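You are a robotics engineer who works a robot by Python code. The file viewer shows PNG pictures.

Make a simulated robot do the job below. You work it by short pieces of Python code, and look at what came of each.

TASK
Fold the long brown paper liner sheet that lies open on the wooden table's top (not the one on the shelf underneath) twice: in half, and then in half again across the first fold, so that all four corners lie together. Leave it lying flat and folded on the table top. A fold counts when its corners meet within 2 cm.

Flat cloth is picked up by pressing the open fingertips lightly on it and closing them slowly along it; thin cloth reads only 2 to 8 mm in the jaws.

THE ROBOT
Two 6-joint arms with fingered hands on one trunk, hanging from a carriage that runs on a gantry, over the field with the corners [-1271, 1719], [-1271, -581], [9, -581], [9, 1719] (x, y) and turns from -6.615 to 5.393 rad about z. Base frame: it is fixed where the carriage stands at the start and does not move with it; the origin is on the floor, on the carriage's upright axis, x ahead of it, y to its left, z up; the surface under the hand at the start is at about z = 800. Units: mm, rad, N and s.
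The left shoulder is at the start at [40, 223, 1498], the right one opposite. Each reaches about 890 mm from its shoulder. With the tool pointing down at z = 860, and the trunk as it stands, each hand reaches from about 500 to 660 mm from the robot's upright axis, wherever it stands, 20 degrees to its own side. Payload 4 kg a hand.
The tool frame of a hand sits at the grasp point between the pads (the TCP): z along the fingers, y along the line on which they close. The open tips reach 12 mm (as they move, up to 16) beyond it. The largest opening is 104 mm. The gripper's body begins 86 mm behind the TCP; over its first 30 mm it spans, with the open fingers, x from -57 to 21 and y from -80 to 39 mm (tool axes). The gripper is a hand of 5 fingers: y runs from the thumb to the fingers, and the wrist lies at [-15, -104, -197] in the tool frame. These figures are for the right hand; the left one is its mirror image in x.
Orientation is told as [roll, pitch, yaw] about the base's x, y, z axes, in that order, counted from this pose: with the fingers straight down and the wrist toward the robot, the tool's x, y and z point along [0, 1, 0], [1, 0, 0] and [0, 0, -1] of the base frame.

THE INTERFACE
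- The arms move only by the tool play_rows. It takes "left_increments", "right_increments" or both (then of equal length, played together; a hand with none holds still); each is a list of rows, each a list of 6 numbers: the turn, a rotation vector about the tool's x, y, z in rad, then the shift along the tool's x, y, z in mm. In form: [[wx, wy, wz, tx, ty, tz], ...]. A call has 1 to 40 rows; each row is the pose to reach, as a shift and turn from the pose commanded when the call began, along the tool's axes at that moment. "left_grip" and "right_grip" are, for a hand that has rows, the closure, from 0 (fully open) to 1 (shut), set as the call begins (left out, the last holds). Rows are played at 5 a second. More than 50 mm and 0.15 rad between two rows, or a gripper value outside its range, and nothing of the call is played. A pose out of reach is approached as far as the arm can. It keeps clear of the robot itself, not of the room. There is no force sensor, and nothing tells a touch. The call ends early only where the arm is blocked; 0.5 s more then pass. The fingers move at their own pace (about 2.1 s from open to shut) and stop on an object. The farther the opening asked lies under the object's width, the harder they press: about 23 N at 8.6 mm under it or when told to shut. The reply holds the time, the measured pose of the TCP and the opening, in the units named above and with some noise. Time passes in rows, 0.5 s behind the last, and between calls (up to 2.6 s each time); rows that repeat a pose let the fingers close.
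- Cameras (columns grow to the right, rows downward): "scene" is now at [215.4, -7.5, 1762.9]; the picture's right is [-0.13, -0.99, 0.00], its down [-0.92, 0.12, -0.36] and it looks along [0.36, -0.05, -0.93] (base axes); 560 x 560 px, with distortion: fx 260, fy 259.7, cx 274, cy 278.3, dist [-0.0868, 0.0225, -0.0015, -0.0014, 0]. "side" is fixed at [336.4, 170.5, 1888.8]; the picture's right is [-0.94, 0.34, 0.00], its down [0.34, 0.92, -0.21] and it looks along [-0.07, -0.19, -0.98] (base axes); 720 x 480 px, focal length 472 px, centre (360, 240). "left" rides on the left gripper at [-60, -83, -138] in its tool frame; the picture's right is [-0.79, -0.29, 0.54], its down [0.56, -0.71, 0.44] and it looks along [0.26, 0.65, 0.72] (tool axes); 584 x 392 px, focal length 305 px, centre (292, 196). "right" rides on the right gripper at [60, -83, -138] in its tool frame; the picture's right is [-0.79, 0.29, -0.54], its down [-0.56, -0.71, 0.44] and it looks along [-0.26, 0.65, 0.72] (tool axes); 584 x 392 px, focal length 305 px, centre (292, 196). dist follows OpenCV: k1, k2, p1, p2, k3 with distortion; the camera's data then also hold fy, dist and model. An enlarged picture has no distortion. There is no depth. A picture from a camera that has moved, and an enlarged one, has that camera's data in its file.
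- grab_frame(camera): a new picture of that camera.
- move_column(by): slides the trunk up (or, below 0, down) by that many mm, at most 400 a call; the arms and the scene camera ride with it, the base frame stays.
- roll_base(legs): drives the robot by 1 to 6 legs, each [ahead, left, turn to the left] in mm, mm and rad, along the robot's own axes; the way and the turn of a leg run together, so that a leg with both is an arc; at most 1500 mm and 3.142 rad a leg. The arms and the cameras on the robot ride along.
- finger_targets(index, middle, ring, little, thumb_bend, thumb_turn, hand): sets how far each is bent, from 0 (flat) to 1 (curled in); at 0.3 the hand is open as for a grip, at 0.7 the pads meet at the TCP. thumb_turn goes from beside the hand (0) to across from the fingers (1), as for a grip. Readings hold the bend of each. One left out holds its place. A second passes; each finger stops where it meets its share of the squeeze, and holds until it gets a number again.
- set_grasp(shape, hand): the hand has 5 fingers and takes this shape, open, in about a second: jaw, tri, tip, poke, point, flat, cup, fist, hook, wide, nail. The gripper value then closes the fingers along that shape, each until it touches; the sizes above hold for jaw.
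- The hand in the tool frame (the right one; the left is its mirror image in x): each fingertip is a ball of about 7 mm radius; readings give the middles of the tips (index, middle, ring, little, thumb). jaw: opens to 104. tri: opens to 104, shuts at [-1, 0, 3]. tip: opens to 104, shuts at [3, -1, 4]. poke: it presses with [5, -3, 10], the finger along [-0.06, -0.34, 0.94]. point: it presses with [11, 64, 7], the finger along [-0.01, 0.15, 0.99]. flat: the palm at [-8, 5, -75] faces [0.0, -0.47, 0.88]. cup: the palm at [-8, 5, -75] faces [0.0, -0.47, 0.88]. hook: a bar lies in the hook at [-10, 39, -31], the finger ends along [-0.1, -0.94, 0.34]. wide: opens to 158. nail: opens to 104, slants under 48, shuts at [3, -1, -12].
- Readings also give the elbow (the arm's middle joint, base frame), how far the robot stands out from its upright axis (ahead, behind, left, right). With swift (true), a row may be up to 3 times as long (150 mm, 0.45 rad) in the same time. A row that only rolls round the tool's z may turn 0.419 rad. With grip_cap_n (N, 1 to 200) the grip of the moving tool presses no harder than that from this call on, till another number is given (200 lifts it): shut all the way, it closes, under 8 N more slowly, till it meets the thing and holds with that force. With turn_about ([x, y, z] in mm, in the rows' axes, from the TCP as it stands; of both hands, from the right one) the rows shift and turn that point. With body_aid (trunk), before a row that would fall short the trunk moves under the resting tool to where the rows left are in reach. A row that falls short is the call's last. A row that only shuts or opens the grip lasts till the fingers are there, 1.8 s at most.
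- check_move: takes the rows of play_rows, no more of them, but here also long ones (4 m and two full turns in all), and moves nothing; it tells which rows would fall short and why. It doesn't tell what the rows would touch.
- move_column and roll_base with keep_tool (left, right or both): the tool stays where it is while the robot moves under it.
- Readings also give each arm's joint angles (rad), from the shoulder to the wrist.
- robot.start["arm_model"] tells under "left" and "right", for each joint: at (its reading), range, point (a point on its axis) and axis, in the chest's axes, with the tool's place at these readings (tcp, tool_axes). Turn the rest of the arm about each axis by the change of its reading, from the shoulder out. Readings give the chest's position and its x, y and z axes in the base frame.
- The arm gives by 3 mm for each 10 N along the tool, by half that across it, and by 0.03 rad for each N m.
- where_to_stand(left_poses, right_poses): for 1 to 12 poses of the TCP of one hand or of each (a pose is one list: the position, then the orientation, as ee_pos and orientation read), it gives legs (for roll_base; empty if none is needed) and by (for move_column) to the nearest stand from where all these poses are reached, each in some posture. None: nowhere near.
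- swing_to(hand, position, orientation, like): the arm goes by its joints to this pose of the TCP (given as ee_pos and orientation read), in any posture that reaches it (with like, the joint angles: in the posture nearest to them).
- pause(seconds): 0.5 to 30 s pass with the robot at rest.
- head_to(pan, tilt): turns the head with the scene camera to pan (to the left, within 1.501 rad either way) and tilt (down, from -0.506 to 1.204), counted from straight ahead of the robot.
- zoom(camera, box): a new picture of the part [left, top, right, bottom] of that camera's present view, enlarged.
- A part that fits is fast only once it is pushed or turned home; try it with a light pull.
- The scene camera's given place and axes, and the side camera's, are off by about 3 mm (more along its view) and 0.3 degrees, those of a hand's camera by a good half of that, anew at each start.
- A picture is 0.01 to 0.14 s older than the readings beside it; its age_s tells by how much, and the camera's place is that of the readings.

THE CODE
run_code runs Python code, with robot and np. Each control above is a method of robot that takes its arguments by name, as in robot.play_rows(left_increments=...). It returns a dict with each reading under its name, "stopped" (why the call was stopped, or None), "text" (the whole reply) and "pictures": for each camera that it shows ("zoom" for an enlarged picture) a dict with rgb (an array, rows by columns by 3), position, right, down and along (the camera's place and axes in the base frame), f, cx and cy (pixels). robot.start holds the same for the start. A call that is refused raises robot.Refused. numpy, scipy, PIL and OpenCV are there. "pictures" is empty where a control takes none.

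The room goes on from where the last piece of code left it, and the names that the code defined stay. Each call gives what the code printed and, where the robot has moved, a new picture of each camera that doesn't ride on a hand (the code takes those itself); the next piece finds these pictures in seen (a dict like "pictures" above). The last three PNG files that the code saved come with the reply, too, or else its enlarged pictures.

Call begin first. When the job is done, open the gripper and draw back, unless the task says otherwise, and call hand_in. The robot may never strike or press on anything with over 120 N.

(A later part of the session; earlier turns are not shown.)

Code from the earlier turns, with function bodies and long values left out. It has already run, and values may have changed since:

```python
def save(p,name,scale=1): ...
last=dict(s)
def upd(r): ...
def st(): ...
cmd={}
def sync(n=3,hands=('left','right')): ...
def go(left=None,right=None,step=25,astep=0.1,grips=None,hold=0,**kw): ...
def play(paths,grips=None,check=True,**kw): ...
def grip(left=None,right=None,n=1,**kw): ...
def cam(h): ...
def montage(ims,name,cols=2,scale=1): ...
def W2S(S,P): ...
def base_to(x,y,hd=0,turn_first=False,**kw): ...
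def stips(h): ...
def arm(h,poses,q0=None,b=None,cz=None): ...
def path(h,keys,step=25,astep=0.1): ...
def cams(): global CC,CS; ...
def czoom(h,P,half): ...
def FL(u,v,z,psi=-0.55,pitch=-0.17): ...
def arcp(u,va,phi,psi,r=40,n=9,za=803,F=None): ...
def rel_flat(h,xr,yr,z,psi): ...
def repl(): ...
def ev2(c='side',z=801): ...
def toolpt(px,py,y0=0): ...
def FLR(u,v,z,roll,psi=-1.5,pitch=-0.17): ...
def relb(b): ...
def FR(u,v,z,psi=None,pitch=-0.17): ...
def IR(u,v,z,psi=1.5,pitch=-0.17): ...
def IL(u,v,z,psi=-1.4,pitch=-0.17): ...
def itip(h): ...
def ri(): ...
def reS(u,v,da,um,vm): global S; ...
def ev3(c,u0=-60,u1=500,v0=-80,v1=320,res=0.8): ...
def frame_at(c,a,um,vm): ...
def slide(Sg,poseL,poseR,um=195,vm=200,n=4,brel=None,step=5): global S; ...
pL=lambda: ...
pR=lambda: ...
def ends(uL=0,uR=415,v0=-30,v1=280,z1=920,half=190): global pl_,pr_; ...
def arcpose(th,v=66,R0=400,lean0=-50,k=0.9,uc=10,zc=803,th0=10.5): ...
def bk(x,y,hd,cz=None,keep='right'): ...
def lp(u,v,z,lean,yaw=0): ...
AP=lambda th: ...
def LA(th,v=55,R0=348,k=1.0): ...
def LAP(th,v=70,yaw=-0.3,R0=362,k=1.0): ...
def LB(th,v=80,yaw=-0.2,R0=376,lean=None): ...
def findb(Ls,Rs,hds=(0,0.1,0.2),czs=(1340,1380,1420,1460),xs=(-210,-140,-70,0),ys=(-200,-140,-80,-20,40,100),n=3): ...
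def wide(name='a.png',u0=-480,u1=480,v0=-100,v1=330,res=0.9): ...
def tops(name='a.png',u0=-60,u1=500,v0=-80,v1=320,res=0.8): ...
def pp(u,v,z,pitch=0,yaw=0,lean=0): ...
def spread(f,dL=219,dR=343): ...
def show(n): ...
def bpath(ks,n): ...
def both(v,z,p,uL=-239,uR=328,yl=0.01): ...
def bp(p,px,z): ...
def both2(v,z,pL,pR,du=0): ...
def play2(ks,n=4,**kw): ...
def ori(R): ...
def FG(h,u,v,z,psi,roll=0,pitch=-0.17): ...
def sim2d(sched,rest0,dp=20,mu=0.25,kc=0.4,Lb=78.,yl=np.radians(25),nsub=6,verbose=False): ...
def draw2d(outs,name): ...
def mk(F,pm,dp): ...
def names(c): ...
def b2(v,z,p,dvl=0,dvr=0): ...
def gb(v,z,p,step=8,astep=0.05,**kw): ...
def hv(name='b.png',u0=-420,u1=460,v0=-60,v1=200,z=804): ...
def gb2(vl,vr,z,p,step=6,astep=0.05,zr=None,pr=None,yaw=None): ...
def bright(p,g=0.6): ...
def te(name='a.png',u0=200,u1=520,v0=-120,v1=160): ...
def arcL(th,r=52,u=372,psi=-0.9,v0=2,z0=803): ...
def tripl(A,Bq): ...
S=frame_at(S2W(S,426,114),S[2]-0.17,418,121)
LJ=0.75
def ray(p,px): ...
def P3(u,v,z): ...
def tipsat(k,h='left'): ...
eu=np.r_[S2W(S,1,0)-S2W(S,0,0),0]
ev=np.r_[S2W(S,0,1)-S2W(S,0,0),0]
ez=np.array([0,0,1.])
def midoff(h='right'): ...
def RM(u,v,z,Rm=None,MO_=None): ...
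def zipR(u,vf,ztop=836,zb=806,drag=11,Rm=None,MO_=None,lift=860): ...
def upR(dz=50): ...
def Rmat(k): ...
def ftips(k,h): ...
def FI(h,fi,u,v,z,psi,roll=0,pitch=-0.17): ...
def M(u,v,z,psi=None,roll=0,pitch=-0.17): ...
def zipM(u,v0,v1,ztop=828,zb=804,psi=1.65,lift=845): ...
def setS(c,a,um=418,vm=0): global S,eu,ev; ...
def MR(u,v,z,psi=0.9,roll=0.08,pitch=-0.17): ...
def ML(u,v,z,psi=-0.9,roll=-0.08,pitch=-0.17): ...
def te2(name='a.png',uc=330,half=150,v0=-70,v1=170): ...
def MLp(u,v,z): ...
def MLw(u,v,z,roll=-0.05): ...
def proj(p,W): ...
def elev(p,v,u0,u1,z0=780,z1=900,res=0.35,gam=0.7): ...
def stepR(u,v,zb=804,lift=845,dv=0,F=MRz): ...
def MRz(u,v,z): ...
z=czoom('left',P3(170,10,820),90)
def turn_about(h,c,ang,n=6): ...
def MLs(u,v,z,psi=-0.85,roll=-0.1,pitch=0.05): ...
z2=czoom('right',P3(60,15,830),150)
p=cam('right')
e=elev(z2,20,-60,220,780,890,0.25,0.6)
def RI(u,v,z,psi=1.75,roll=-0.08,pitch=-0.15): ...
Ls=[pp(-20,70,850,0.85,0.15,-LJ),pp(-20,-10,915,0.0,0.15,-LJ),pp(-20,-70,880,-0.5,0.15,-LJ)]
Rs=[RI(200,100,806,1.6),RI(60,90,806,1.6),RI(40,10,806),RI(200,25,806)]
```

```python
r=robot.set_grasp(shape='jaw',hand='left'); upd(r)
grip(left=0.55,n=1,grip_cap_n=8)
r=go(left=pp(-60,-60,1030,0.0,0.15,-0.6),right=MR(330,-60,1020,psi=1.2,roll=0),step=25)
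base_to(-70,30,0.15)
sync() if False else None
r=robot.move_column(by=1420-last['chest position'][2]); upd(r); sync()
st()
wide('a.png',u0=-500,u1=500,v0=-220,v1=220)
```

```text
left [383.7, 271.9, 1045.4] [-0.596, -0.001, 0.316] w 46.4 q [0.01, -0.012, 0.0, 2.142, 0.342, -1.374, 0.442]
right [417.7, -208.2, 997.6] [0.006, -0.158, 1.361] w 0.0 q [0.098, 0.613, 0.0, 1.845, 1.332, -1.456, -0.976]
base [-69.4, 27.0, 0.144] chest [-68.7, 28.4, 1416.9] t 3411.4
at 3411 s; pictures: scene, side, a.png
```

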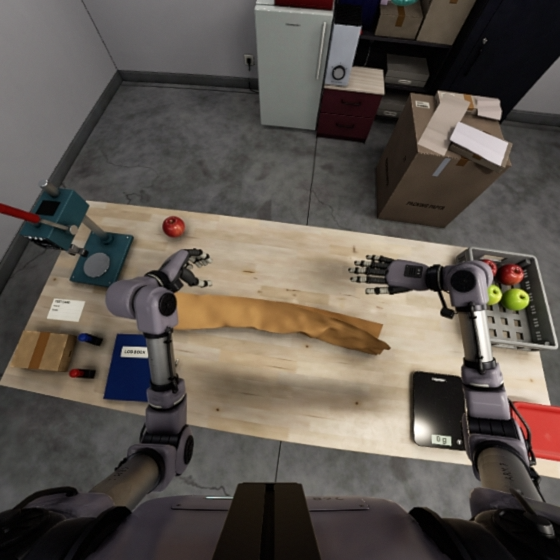

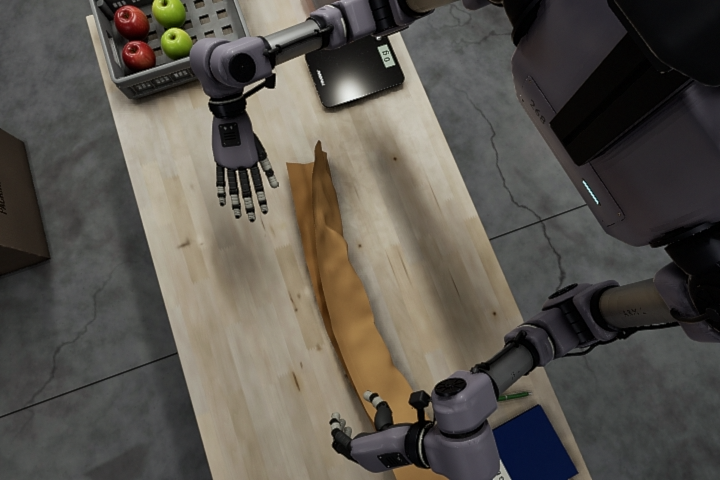

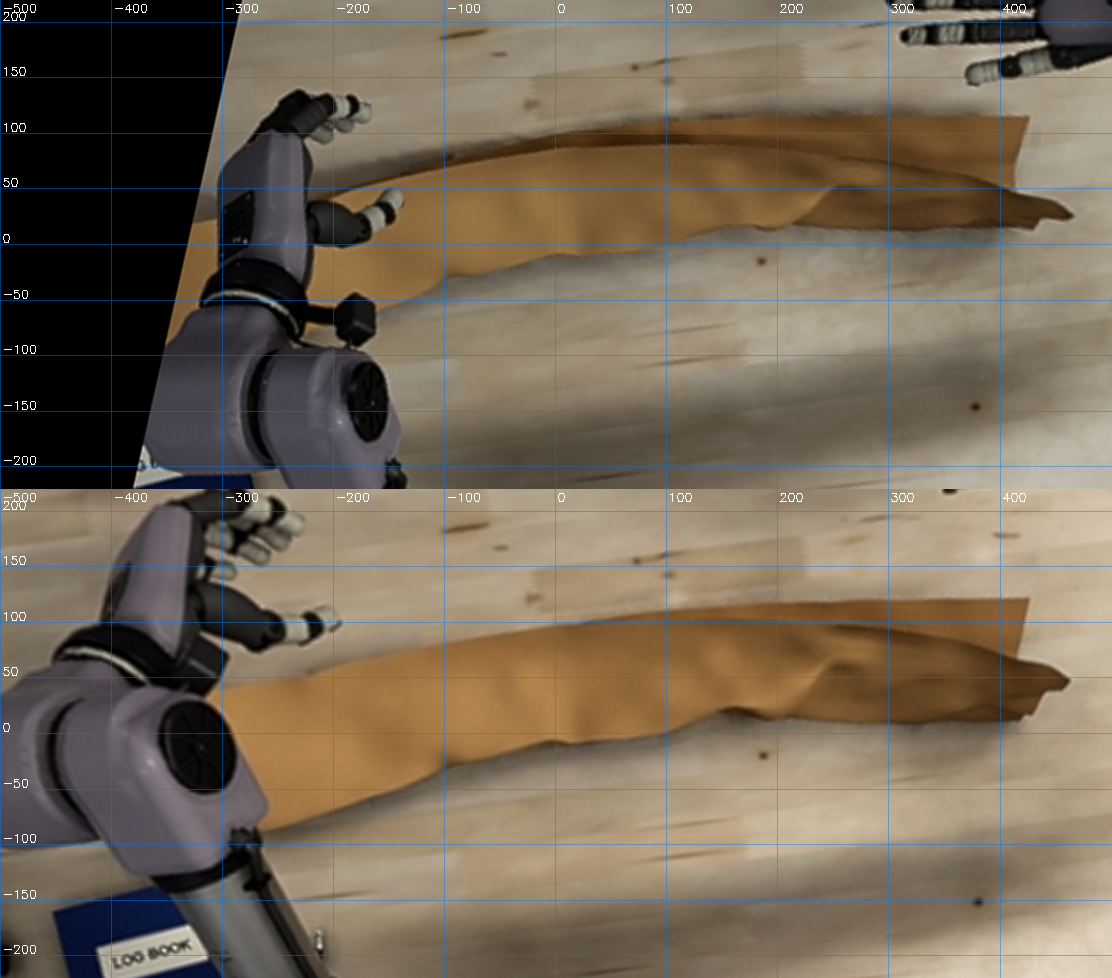

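```python
ks=[RI(330,125,930),RI(280,112,860),RI(170,104,848),RI(170,102,806)]
print(arm('right',ks))
r=play({'right':path('right',ks,step=18)})
print(stips('right'))
te2('a.png',uc=130,half=210,v0=-70,v1=190)
p=cam('right'); save(bright(p),'b.png',2)
print(np.round(np.r_[W2S(S,p['position']),p['position'][2]]))
```

```text
[[ 0.     0.314  0.487  0.147  0.606  0.     1.397  1.396 -1.52  -1.628]
 [ 0.     0.3    0.55   0.182  0.419  0.     1.236  1.22  -1.457 -1.746]
 [ 0.     0.344  0.582  0.203  0.183  0.     1.279  0.982 -1.425 -1.66 ]
 [ 0.     0.268  0.565  0.263  0.164  0.     1.057  0.986 -1.337 -1.798]]
[[171.0, 102.0, 806.0], [157.0, 125.0, 806.0], [161.0, 151.0, 811.0], [181.0, 179.0, 820.0], [218.0, 85.0, 821.0]]
[371.  85. 888.]
at 3418 s; pictures: scene, side, a.png, b.png
```

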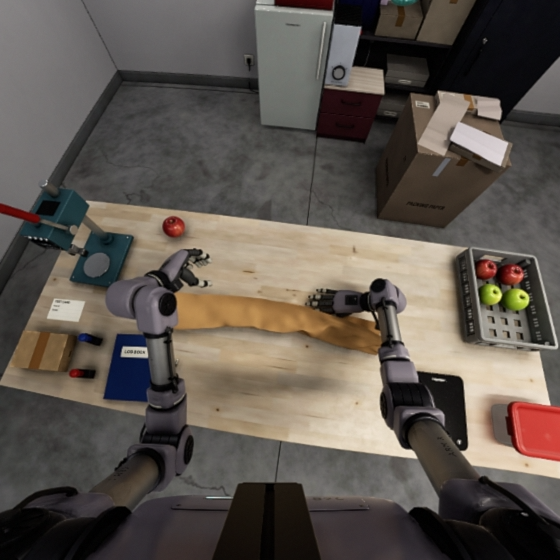

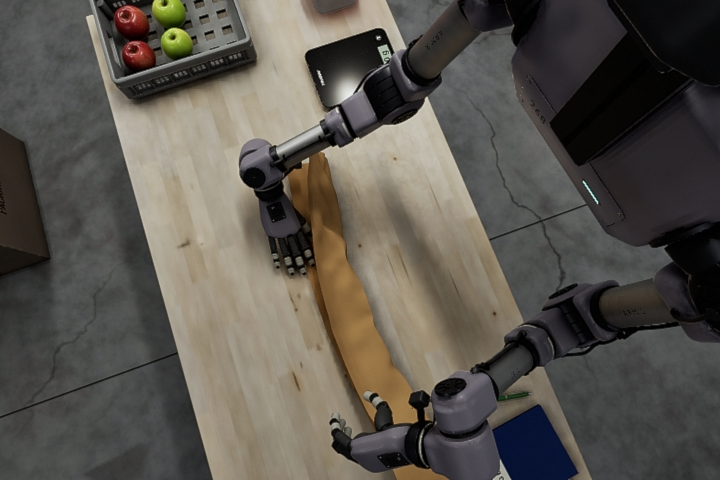

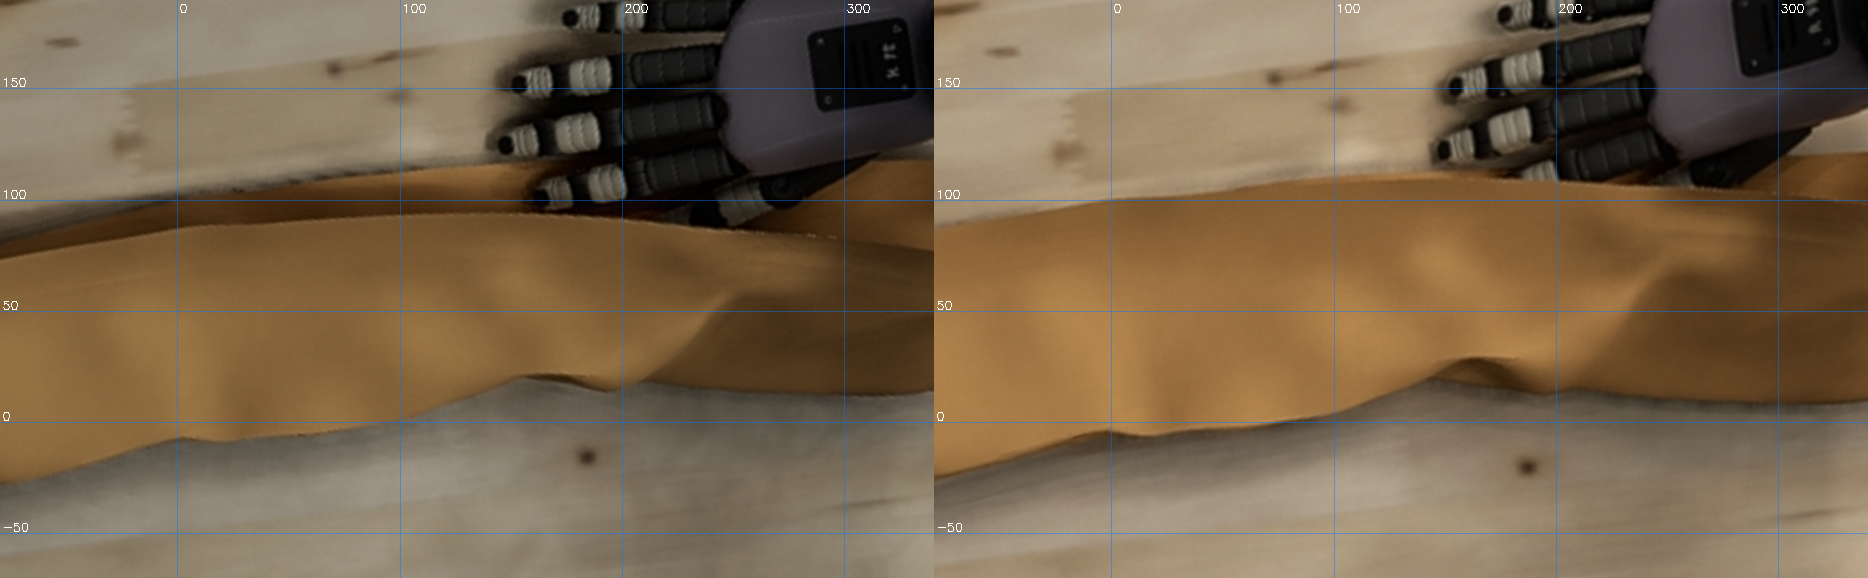

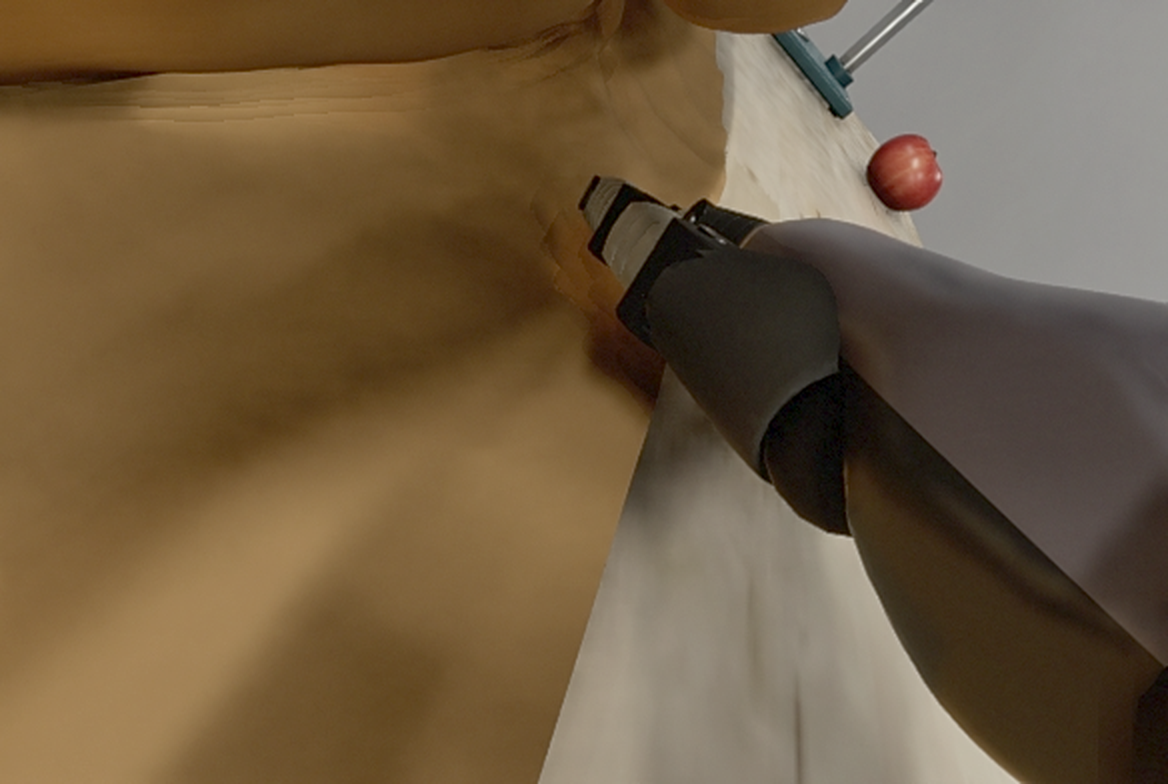

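```python
YW=0.17
ks=[pp(-60,110,960,0.6,YW,-LJ),pp(-20,135,880,0.95,YW,-LJ),pp(-19,125,856,0.95,YW,-LJ),pp(-10,66,853,0.95,YW,-LJ)]
print(arm('left',ks))
r=play({'left':path('left',ks[:3],step=22)})
z=czoom('left',P3(-5,85,850),100)
save(z,'c.png')
r=play({'left':path('left',ks[3:],step=8)})
print(stips('left'))
te2('a.png',uc=80,half=210,v0=-70,v1=190)
z=czoom('left',P3(-5,75,850),100)
z2=czoom('right',P3(0,70,840),90)
montage([z['rgb'],z2['rgb']],'b.png',2)
```

```text
[[ 0.     0.434  0.317  0.383 -0.085  0.     1.457  0.514 -1.679  0.473]
 [ 0.     0.056  0.264  0.811 -0.137  0.     0.426  0.489 -1.407  0.436]
 [ 0.014  0.016  0.267  0.72  -0.134  0.     0.533  0.471 -1.422  0.443]
 [ 0.     0.267  0.257  0.448 -0.144  0.     0.975  0.441 -1.589  0.496]]
Traceback (most recent call last):
  File "code496", line 4, in <module>
    r=play({'left':path('left',ks[:3],step=22)})
  File "code9", line 12, in play
    if bad: raise RuntimeError('would fall short: %s'%bad)
            ^^^^^^^^^^^^^^^^^^^^^^^^^^^^^^^^^^^^^^^^^^^^^^
RuntimeError: would fall short: [('left hand would fall short', 'row 13, 14 (row 13: the arm is stretched; short by 7.0 mm and 0.0 rad; the last pose is in reach with the trunk moved by -100.0 mm; with body_aid the robot looks for a place from which the rows are in reach)')]
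at 3418 s; pictures: scene, side
```

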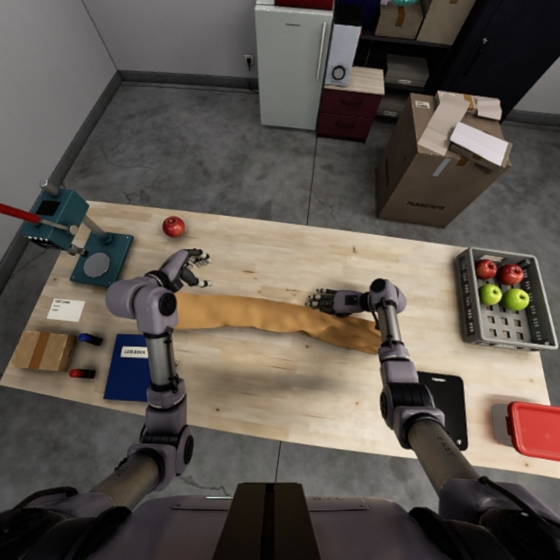

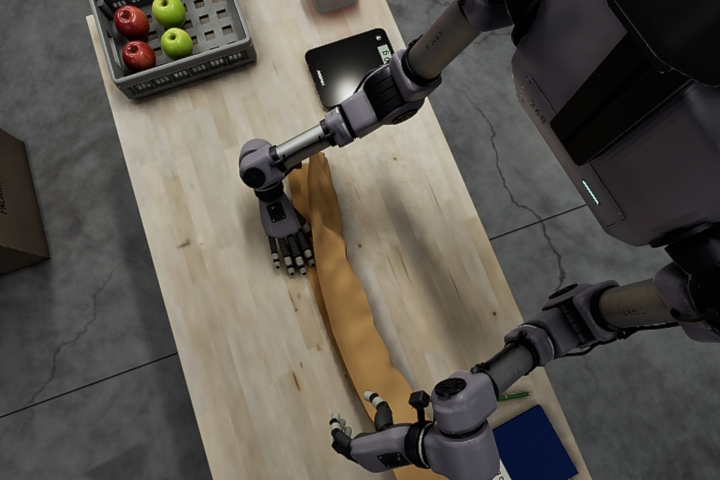

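```python
ks=[pp(-40,95,950,0.6,YW,-LJ),pp(-16,98,885,0.8,YW,-LJ),pp(-15,96,856,0.85,YW,-LJ),pp(-10,66,853,0.92,YW,-LJ)]
print(arm('left',ks))
r=play({'left':path('left',ks[:3],step=18)})
z=czoom('left',P3(-5,85,850),100)
save(z,'c.png')
r=play({'left':path('left',ks[3:],step=8)})
print(stips('left'))
te2('a.png',uc=80,half=210,v0=-70,v1=190)
z=czoom('left',P3(-5,75,850),100)
z2=czoom('right',P3(0,70,840),90)
montage([z['rgb'],z2['rgb']],'b.png',2)
```

```text
[[ 0.     0.453  0.274  0.321 -0.127  0.     1.511  0.47  -1.674  0.467]
 [ 0.     0.321  0.247  0.438 -0.154  0.     1.114  0.436 -1.578  0.473]
 [ 0.     0.248  0.258  0.497 -0.144  0.     0.92   0.449 -1.497  0.444]
 [ 0.     0.282  0.256  0.426 -0.146  0.     1.014  0.438 -1.58   0.486]]
[[-5.0, 88.0, 831.0], [-17.0, 78.0, 823.0], [-32.0, 66.0, 817.0], [-54.0, 58.0, 813.0], [-4.0, 47.0, 877.0]]
at 3423 s; pictures: scene, side, c.png, a.png, b.png
```

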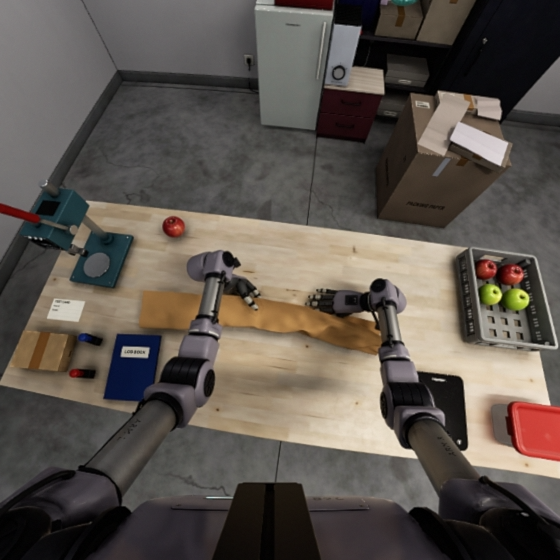

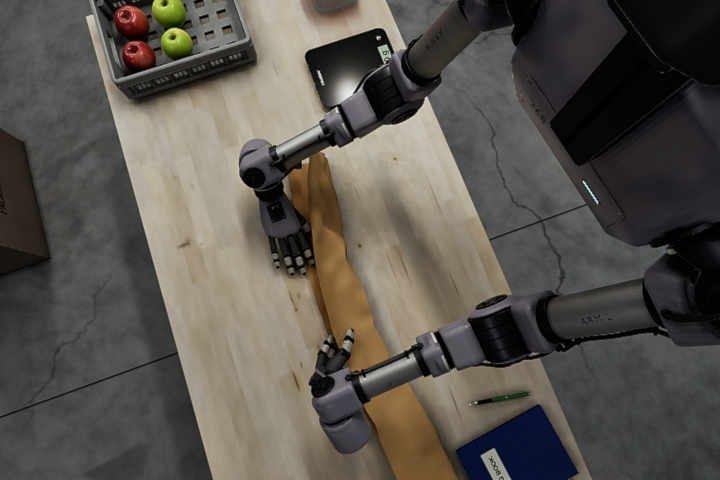

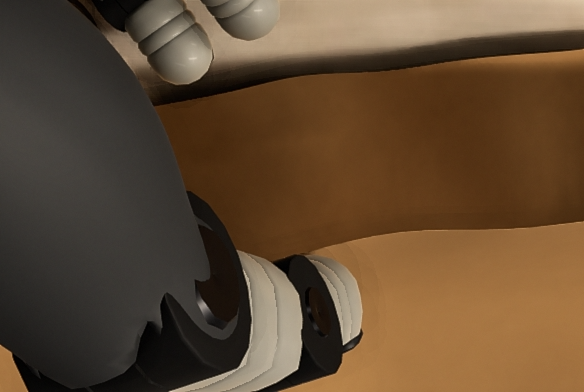

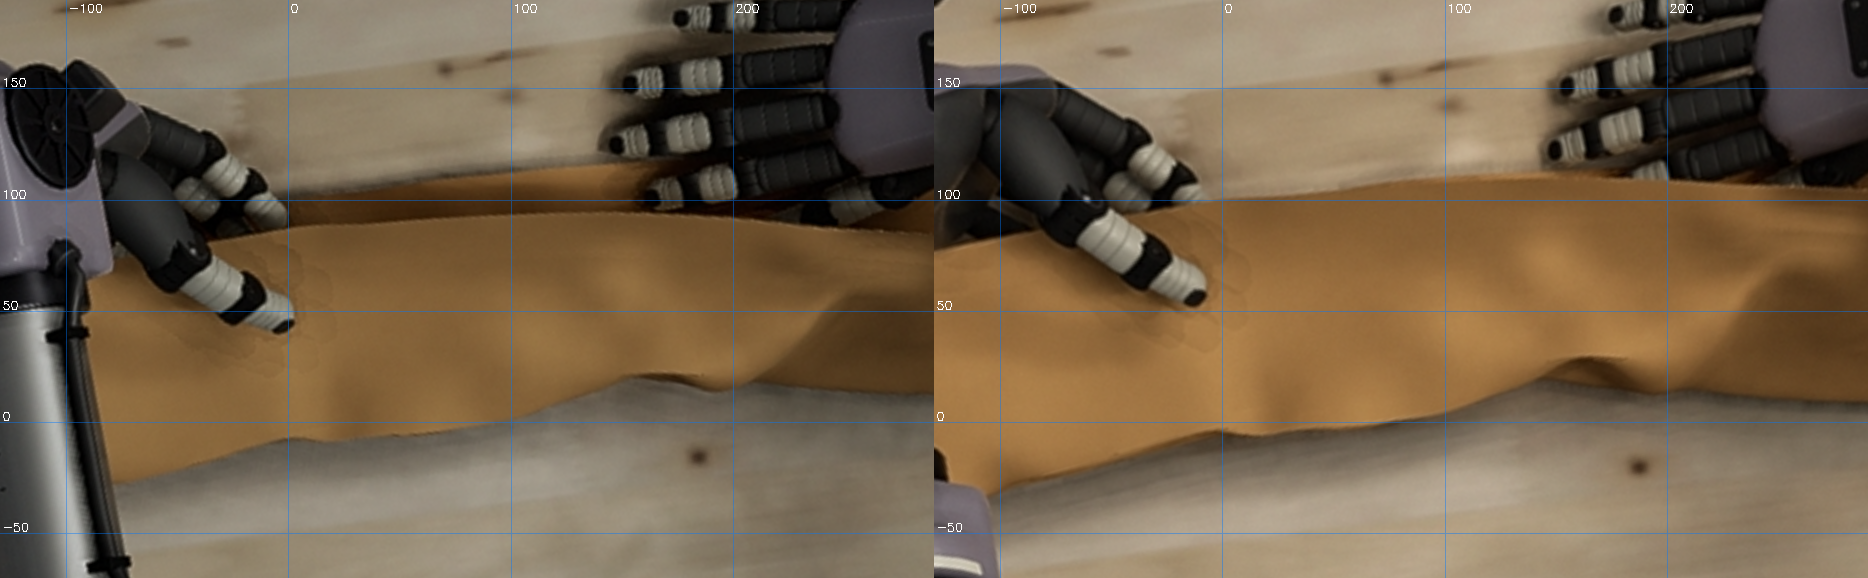

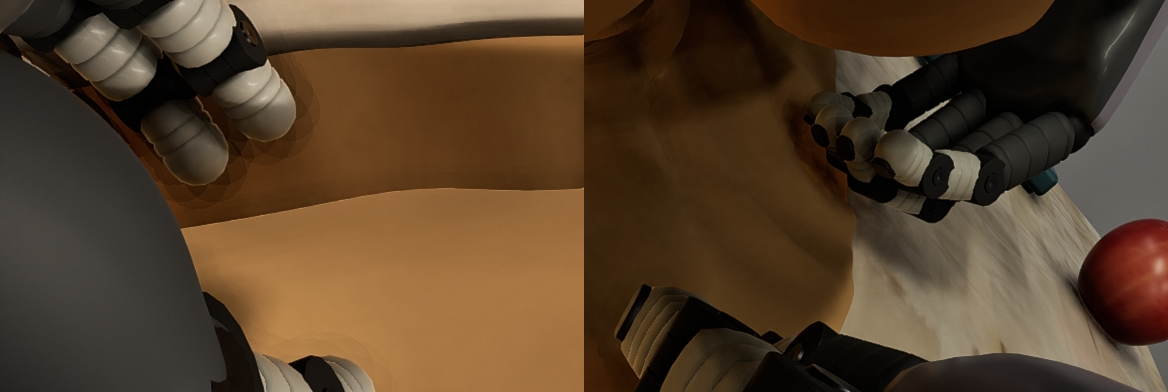

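```python
r=go(left=pp(-10,64,858,0.92,YW,-LJ),step=5)
grip(left=1.0,n=8,grip_cap_n=10)
z=czoom('left',P3(-5,70,855),90); save(z,'c.png')
ks=[pp(-7,52,885,0.75,YW,-LJ),pp(-3,25,912,0.45,YW,-LJ),pp(2,-10,925,0.1,YW,-LJ)]
print(arm('left',ks))
r=play({'left':path('left',ks,step=8,astep=0.06)})
st()
te2('a.png',uc=80,half=210,v0=-100,v1=160)
z=czoom('left',P3(50,20,840),150)
z2=czoom('right',P3(60,30,830),130)
montage([z['rgb'],bright(z2)['rgb']],'b.png',2)
```

```text
[[ 0.     0.422  0.23   0.249 -0.171  0.     1.391  0.412 -1.63   0.462]
 [ 0.     0.44   0.199  0.016 -0.203  0.     1.762  0.412 -1.527  0.315]
 [ 0.     0.387  0.197 -0.244 -0.204  0.     2.007  0.531 -1.264  0.055]]
Traceback (most recent call last):
  File "code498", line 6, in <module>
    r=play({'left':path('left',ks,step=8,astep=0.06)})
  File "code9", line 12, in play
    if bad: raise RuntimeError('would fall short: %s'%bad)
            ^^^^^^^^^^^^^^^^^^^^^^^^^^^^^^^^^^^^^^^^^^^^^^
RuntimeError: would fall short: [('left hand would fall short', "row 10, 11, 12, 13, 14, 15, 16 (row 10: the arm would meet the robot's body; short by 6.0 mm and 0.052 rad; the last pose is in reach with the trunk moved by 50.0 mm; with body_aid the robot looks for a place from which the rows are in reach)")]
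at 3427 s; pictures: scene, side, c.png
```

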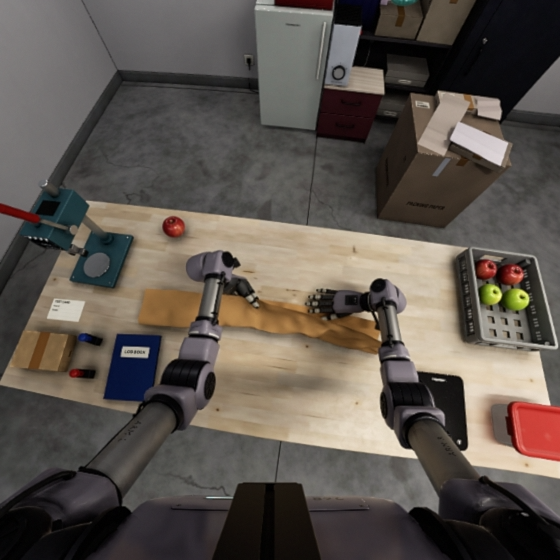

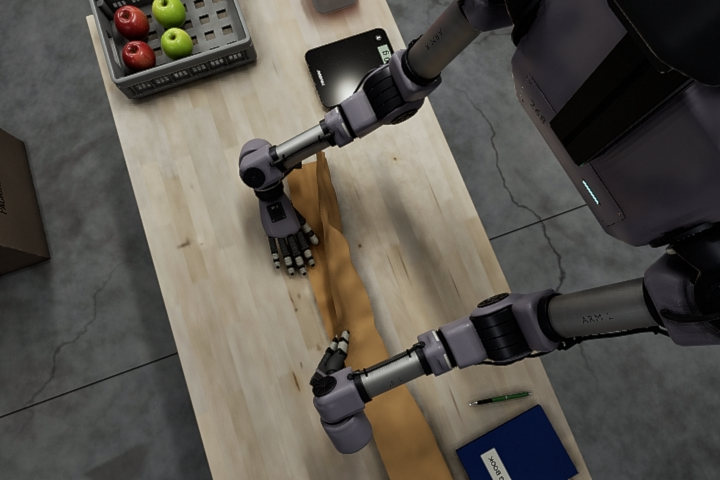

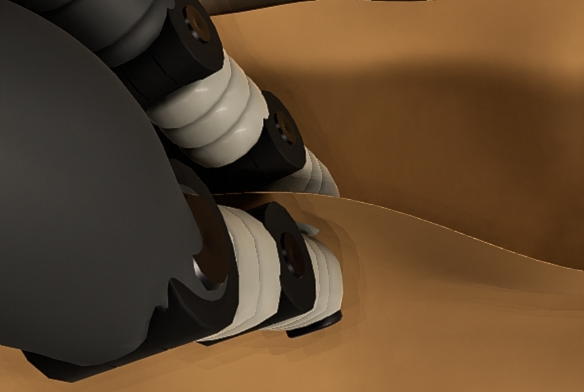

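```python
Rh=(cmd['right'][0].copy(),cmd['right'][1])
bk(-62,-25,0.145,1420,'both')
r=go(right=RI(171,102,804),step=4)
print(arm('left',ks))
r=play({'left':path('left',ks,step=8,astep=0.06)})
st()
te2('a.png',uc=80,half=210,v0=-100,v1=160)
z=czoom('left',P3(50,20,840),150)
z2=czoom('right',P3(60,30,830),130)
montage([z['rgb'],bright(z2)['rgb']],'b.png',2)
```

```text
[-63.0, -21.7, 0.142] None [258.9 137.  769.9] [ -8.4  66.  856.3]
[[ 0.     0.417  0.347  0.248 -0.055  0.     1.407  0.526 -1.65   0.451]
 [ 0.     0.442  0.357  0.012 -0.044  0.     1.78   0.566 -1.524  0.35 ]
 [ 0.     0.379  0.4   -0.252 -0.002  0.     2.018  0.689 -1.215  0.133]]
left [292.6, 146.9, 926.1] [-0.748, 0.1, 0.039] w 0.1 q [-0.251, 0.005, 0.0, 2.026, 0.691, -1.222, 0.14]
right [401.9, -124.7, 768.9] [-0.08, -0.163, 1.629] w 0.0 q [0.243, 0.068, 0.0, 1.098, 0.904, -1.314, -1.754]
base [-63.0, -21.7, 0.142] chest [-59.9, -24.0, 1418.5] t 3435.4
at 3436 s; pictures: scene, side, a.png, b.png
```

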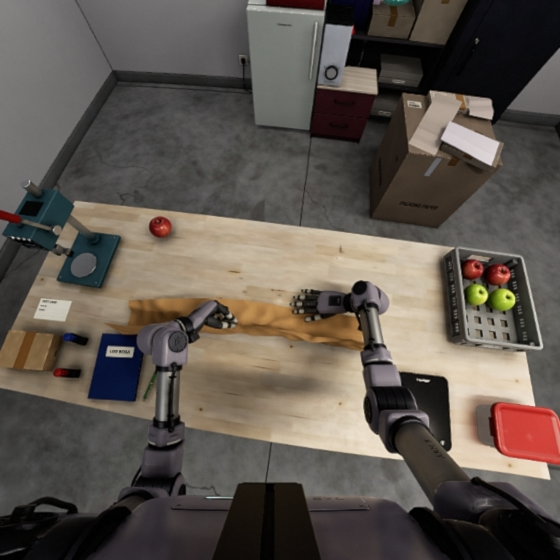

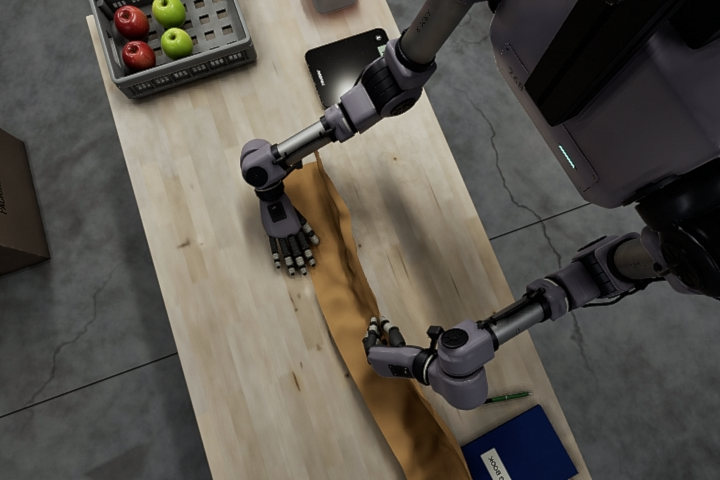

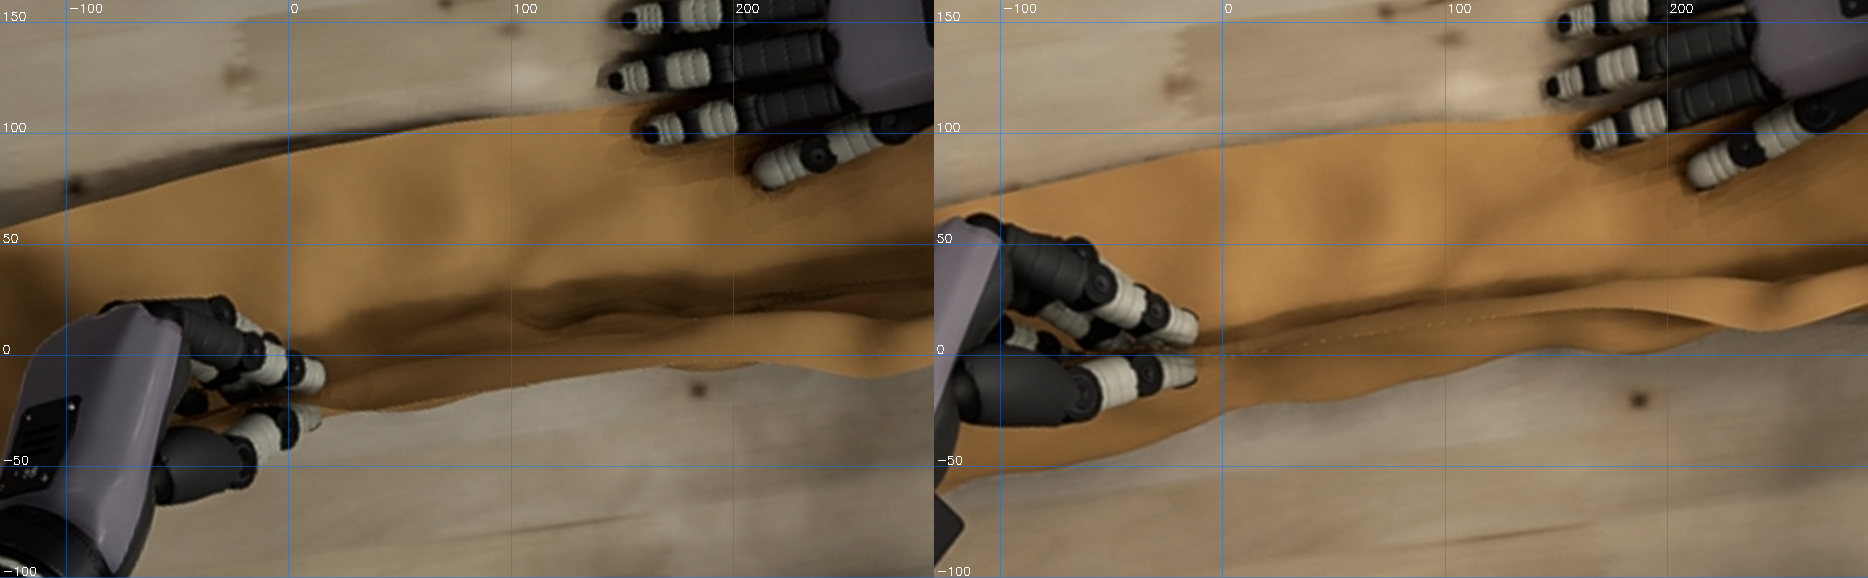

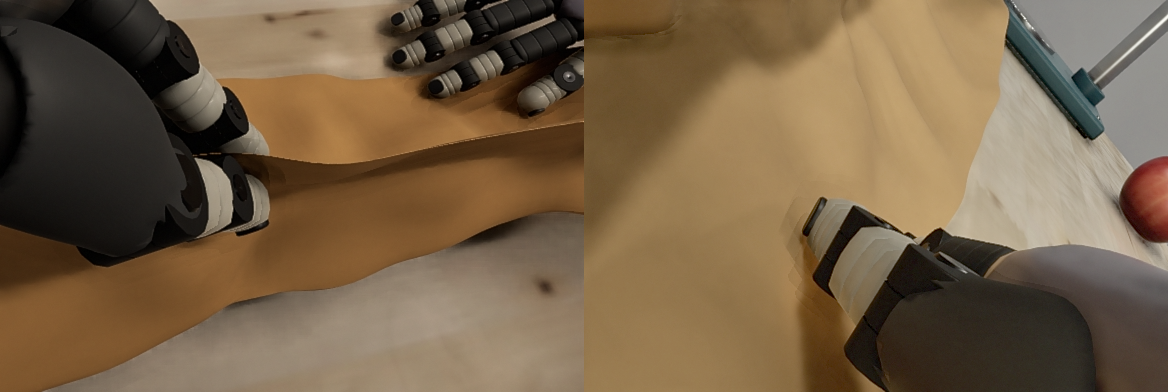

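```python
ks=[pp(8,-50,912,-0.25,YW,-LJ),pp(14,-85,880,-0.6,YW,-LJ)]
print(arm('left',ks))
r=play({'left':path('left',ks,step=8,astep=0.06)})
st()
te2('a.png',uc=120,half=210,v0=-130,v1=160)
z=czoom('left',P3(80,10,820),150)
z2=czoom('right',P3(80,10,820),130)
montage([z['rgb'],z2['rgb']],'b.png',2)
wide('c.png',u0=-500,u1=500,v0=-260,v1=200)
```

```text
[[ 0.001  0.294  0.467 -0.485  0.094  0.     2.046  1.045 -0.796 -0.312]
 [ 0.     0.197  0.603 -0.548  0.251  0.     1.793  2.012 -0.636 -1.334]]
left [218.6, 145.7, 881.8] [-0.747, -0.604, 0.037] w 0.1 q [-0.55, 0.26, 0.0, 1.801, 2.016, -0.634, -1.333]
right [401.9, -124.2, 768.9] [-0.081, -0.162, 1.631] w 95.8 q [0.243, 0.068, 0.0, 1.098, 0.902, -1.314, -1.754]
base [-63.0, -21.7, 0.142] chest [-59.9, -24.0, 1418.5] t 3438.9
at 3440 s; pictures: scene, side, a.png, b.png, c.png
```

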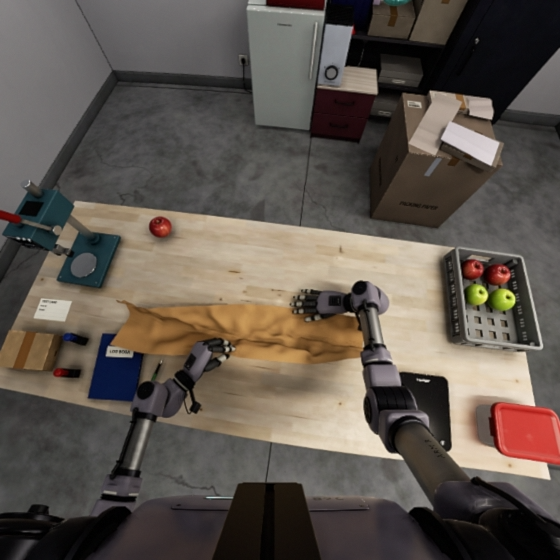

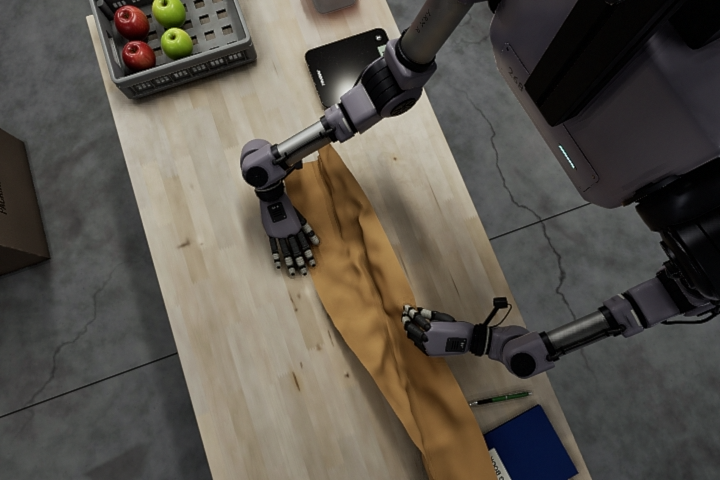

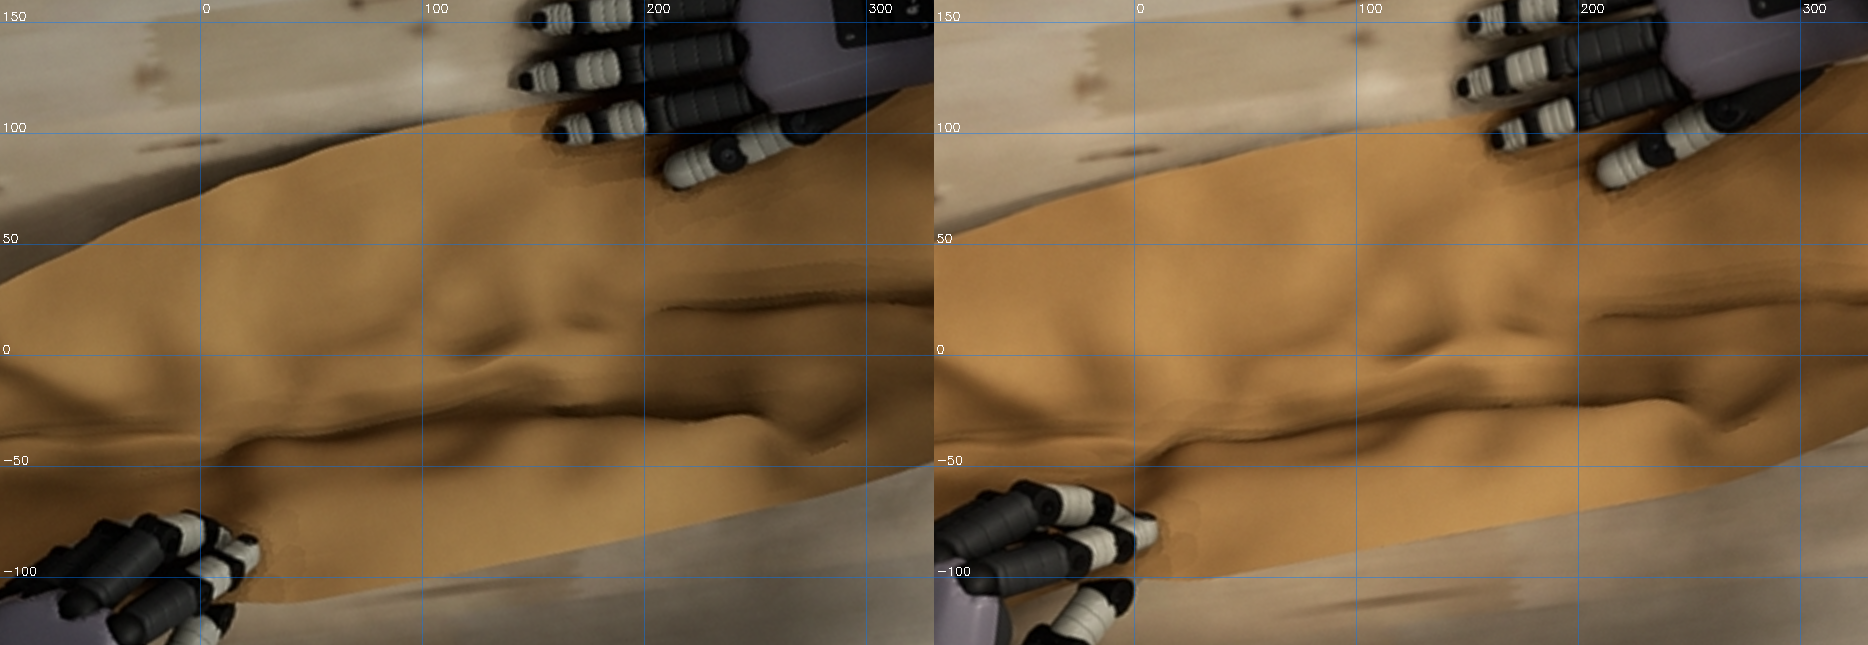

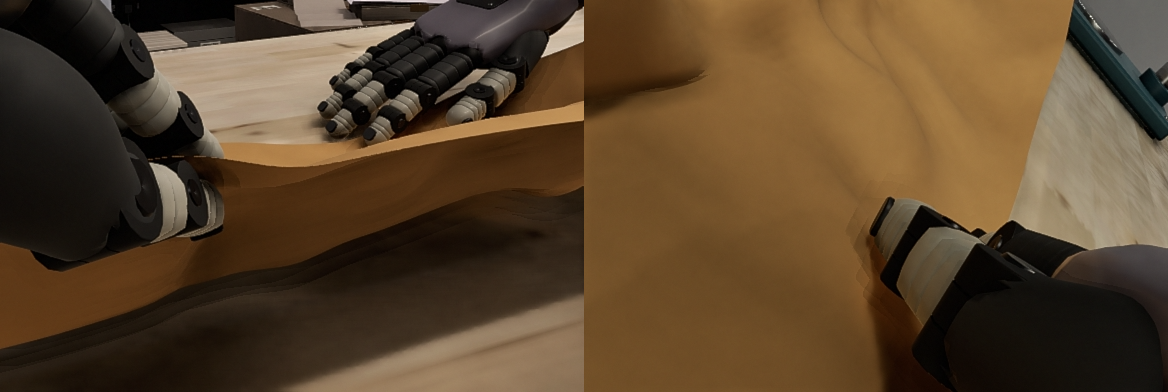

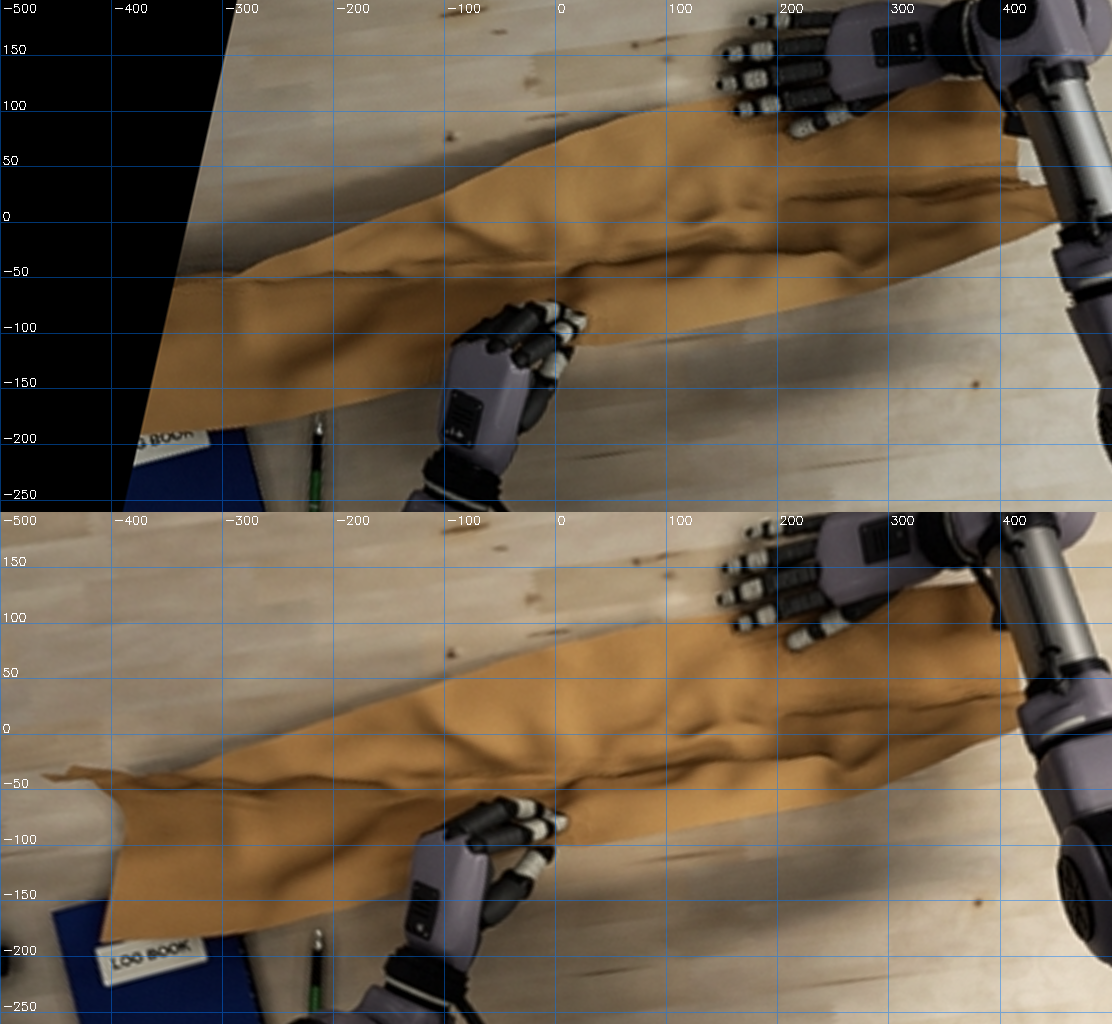

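```python
kL=pp(22,-126,838,-0.75,YW,-LJ)
for b in [(-170,-20,0.1),(-200,0,0.07)]:
    print(arm('left',[cmd['left'],kL],b=b,cz=1400), arm('right',[cmd['right'],RI(70,-90,806,1.6),RI(40,60,806,1.7)],b=b,cz=1400))
bk(-190,0,0.08,1400,'both')
r=go(right=RI(171,102,804),step=4)
r=play({'left':path('left',[pp(18,-110,858,-0.7,YW,-LJ),kL],step=6,astep=0.05)})
st()
te2('a.png',uc=120,half=210,v0=-160,v1=140)
wide('c.png',u0=-500,u1=500,v0=-280,v1=200)
```

```text
[[ 0.     0.187  0.577 -0.337  0.176  0.     1.757  1.708 -0.603 -1.029]
 [ 0.     0.244  0.579 -0.341  0.221  0.     1.469  2.283 -0.764 -1.689]] [[ 0.081  0.051  0.446  0.681  0.044  0.     0.498  0.871 -1.235 -1.901]
 [ 0.001  0.435  0.118 -0.028 -0.284  0.     1.442  0.517 -1.24  -1.571]
 [ 0.045  0.115  0.238  0.732 -0.163  0.     0.341  0.786 -0.987 -1.819]]
[[ 0.     0.186  0.52  -0.284  0.119  0.     1.726  1.622 -0.588 -0.986]
 [ 0.     0.226  0.579 -0.294  0.178  0.     1.449  2.24  -0.727 -1.673]] [[ 0.175  0.049  0.447  0.713  0.046  0.     0.498  0.836 -1.272 -1.886]
 [ 0.     0.411  0.163  0.069 -0.238  0.     1.346  0.564 -1.25  -1.578]
 [ 0.115  0.056  0.111  0.859 -0.143  0.     0.146  0.807 -0.946 -1.868]]
col None 1400.7 [ 13.7 -83.1 881.8] [257.4 135.1 769.1]
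[-109.3, -16.3, 0.082] None [257.4 135.1 769.1] [ 13.7 -83.1 881.8]
left [175.8, 143.3, 837.4] [-0.75, -0.747, 0.042] w 0.1 q [-0.487, 0.257, 0.0, 1.525, 2.423, -0.784, -1.819]
right [405.2, -123.3, 767.5] [-0.085, -0.16, 1.634] w 0.0 q [0.499, 0.035, 0.0, 0.766, 0.878, -1.304, -1.855]
base [-109.3, -16.3, 0.082] chest [-113.2, -14.6, 1400.7] t 3453.4
at 3454 s; pictures: scene, side, a.png, c.png
```

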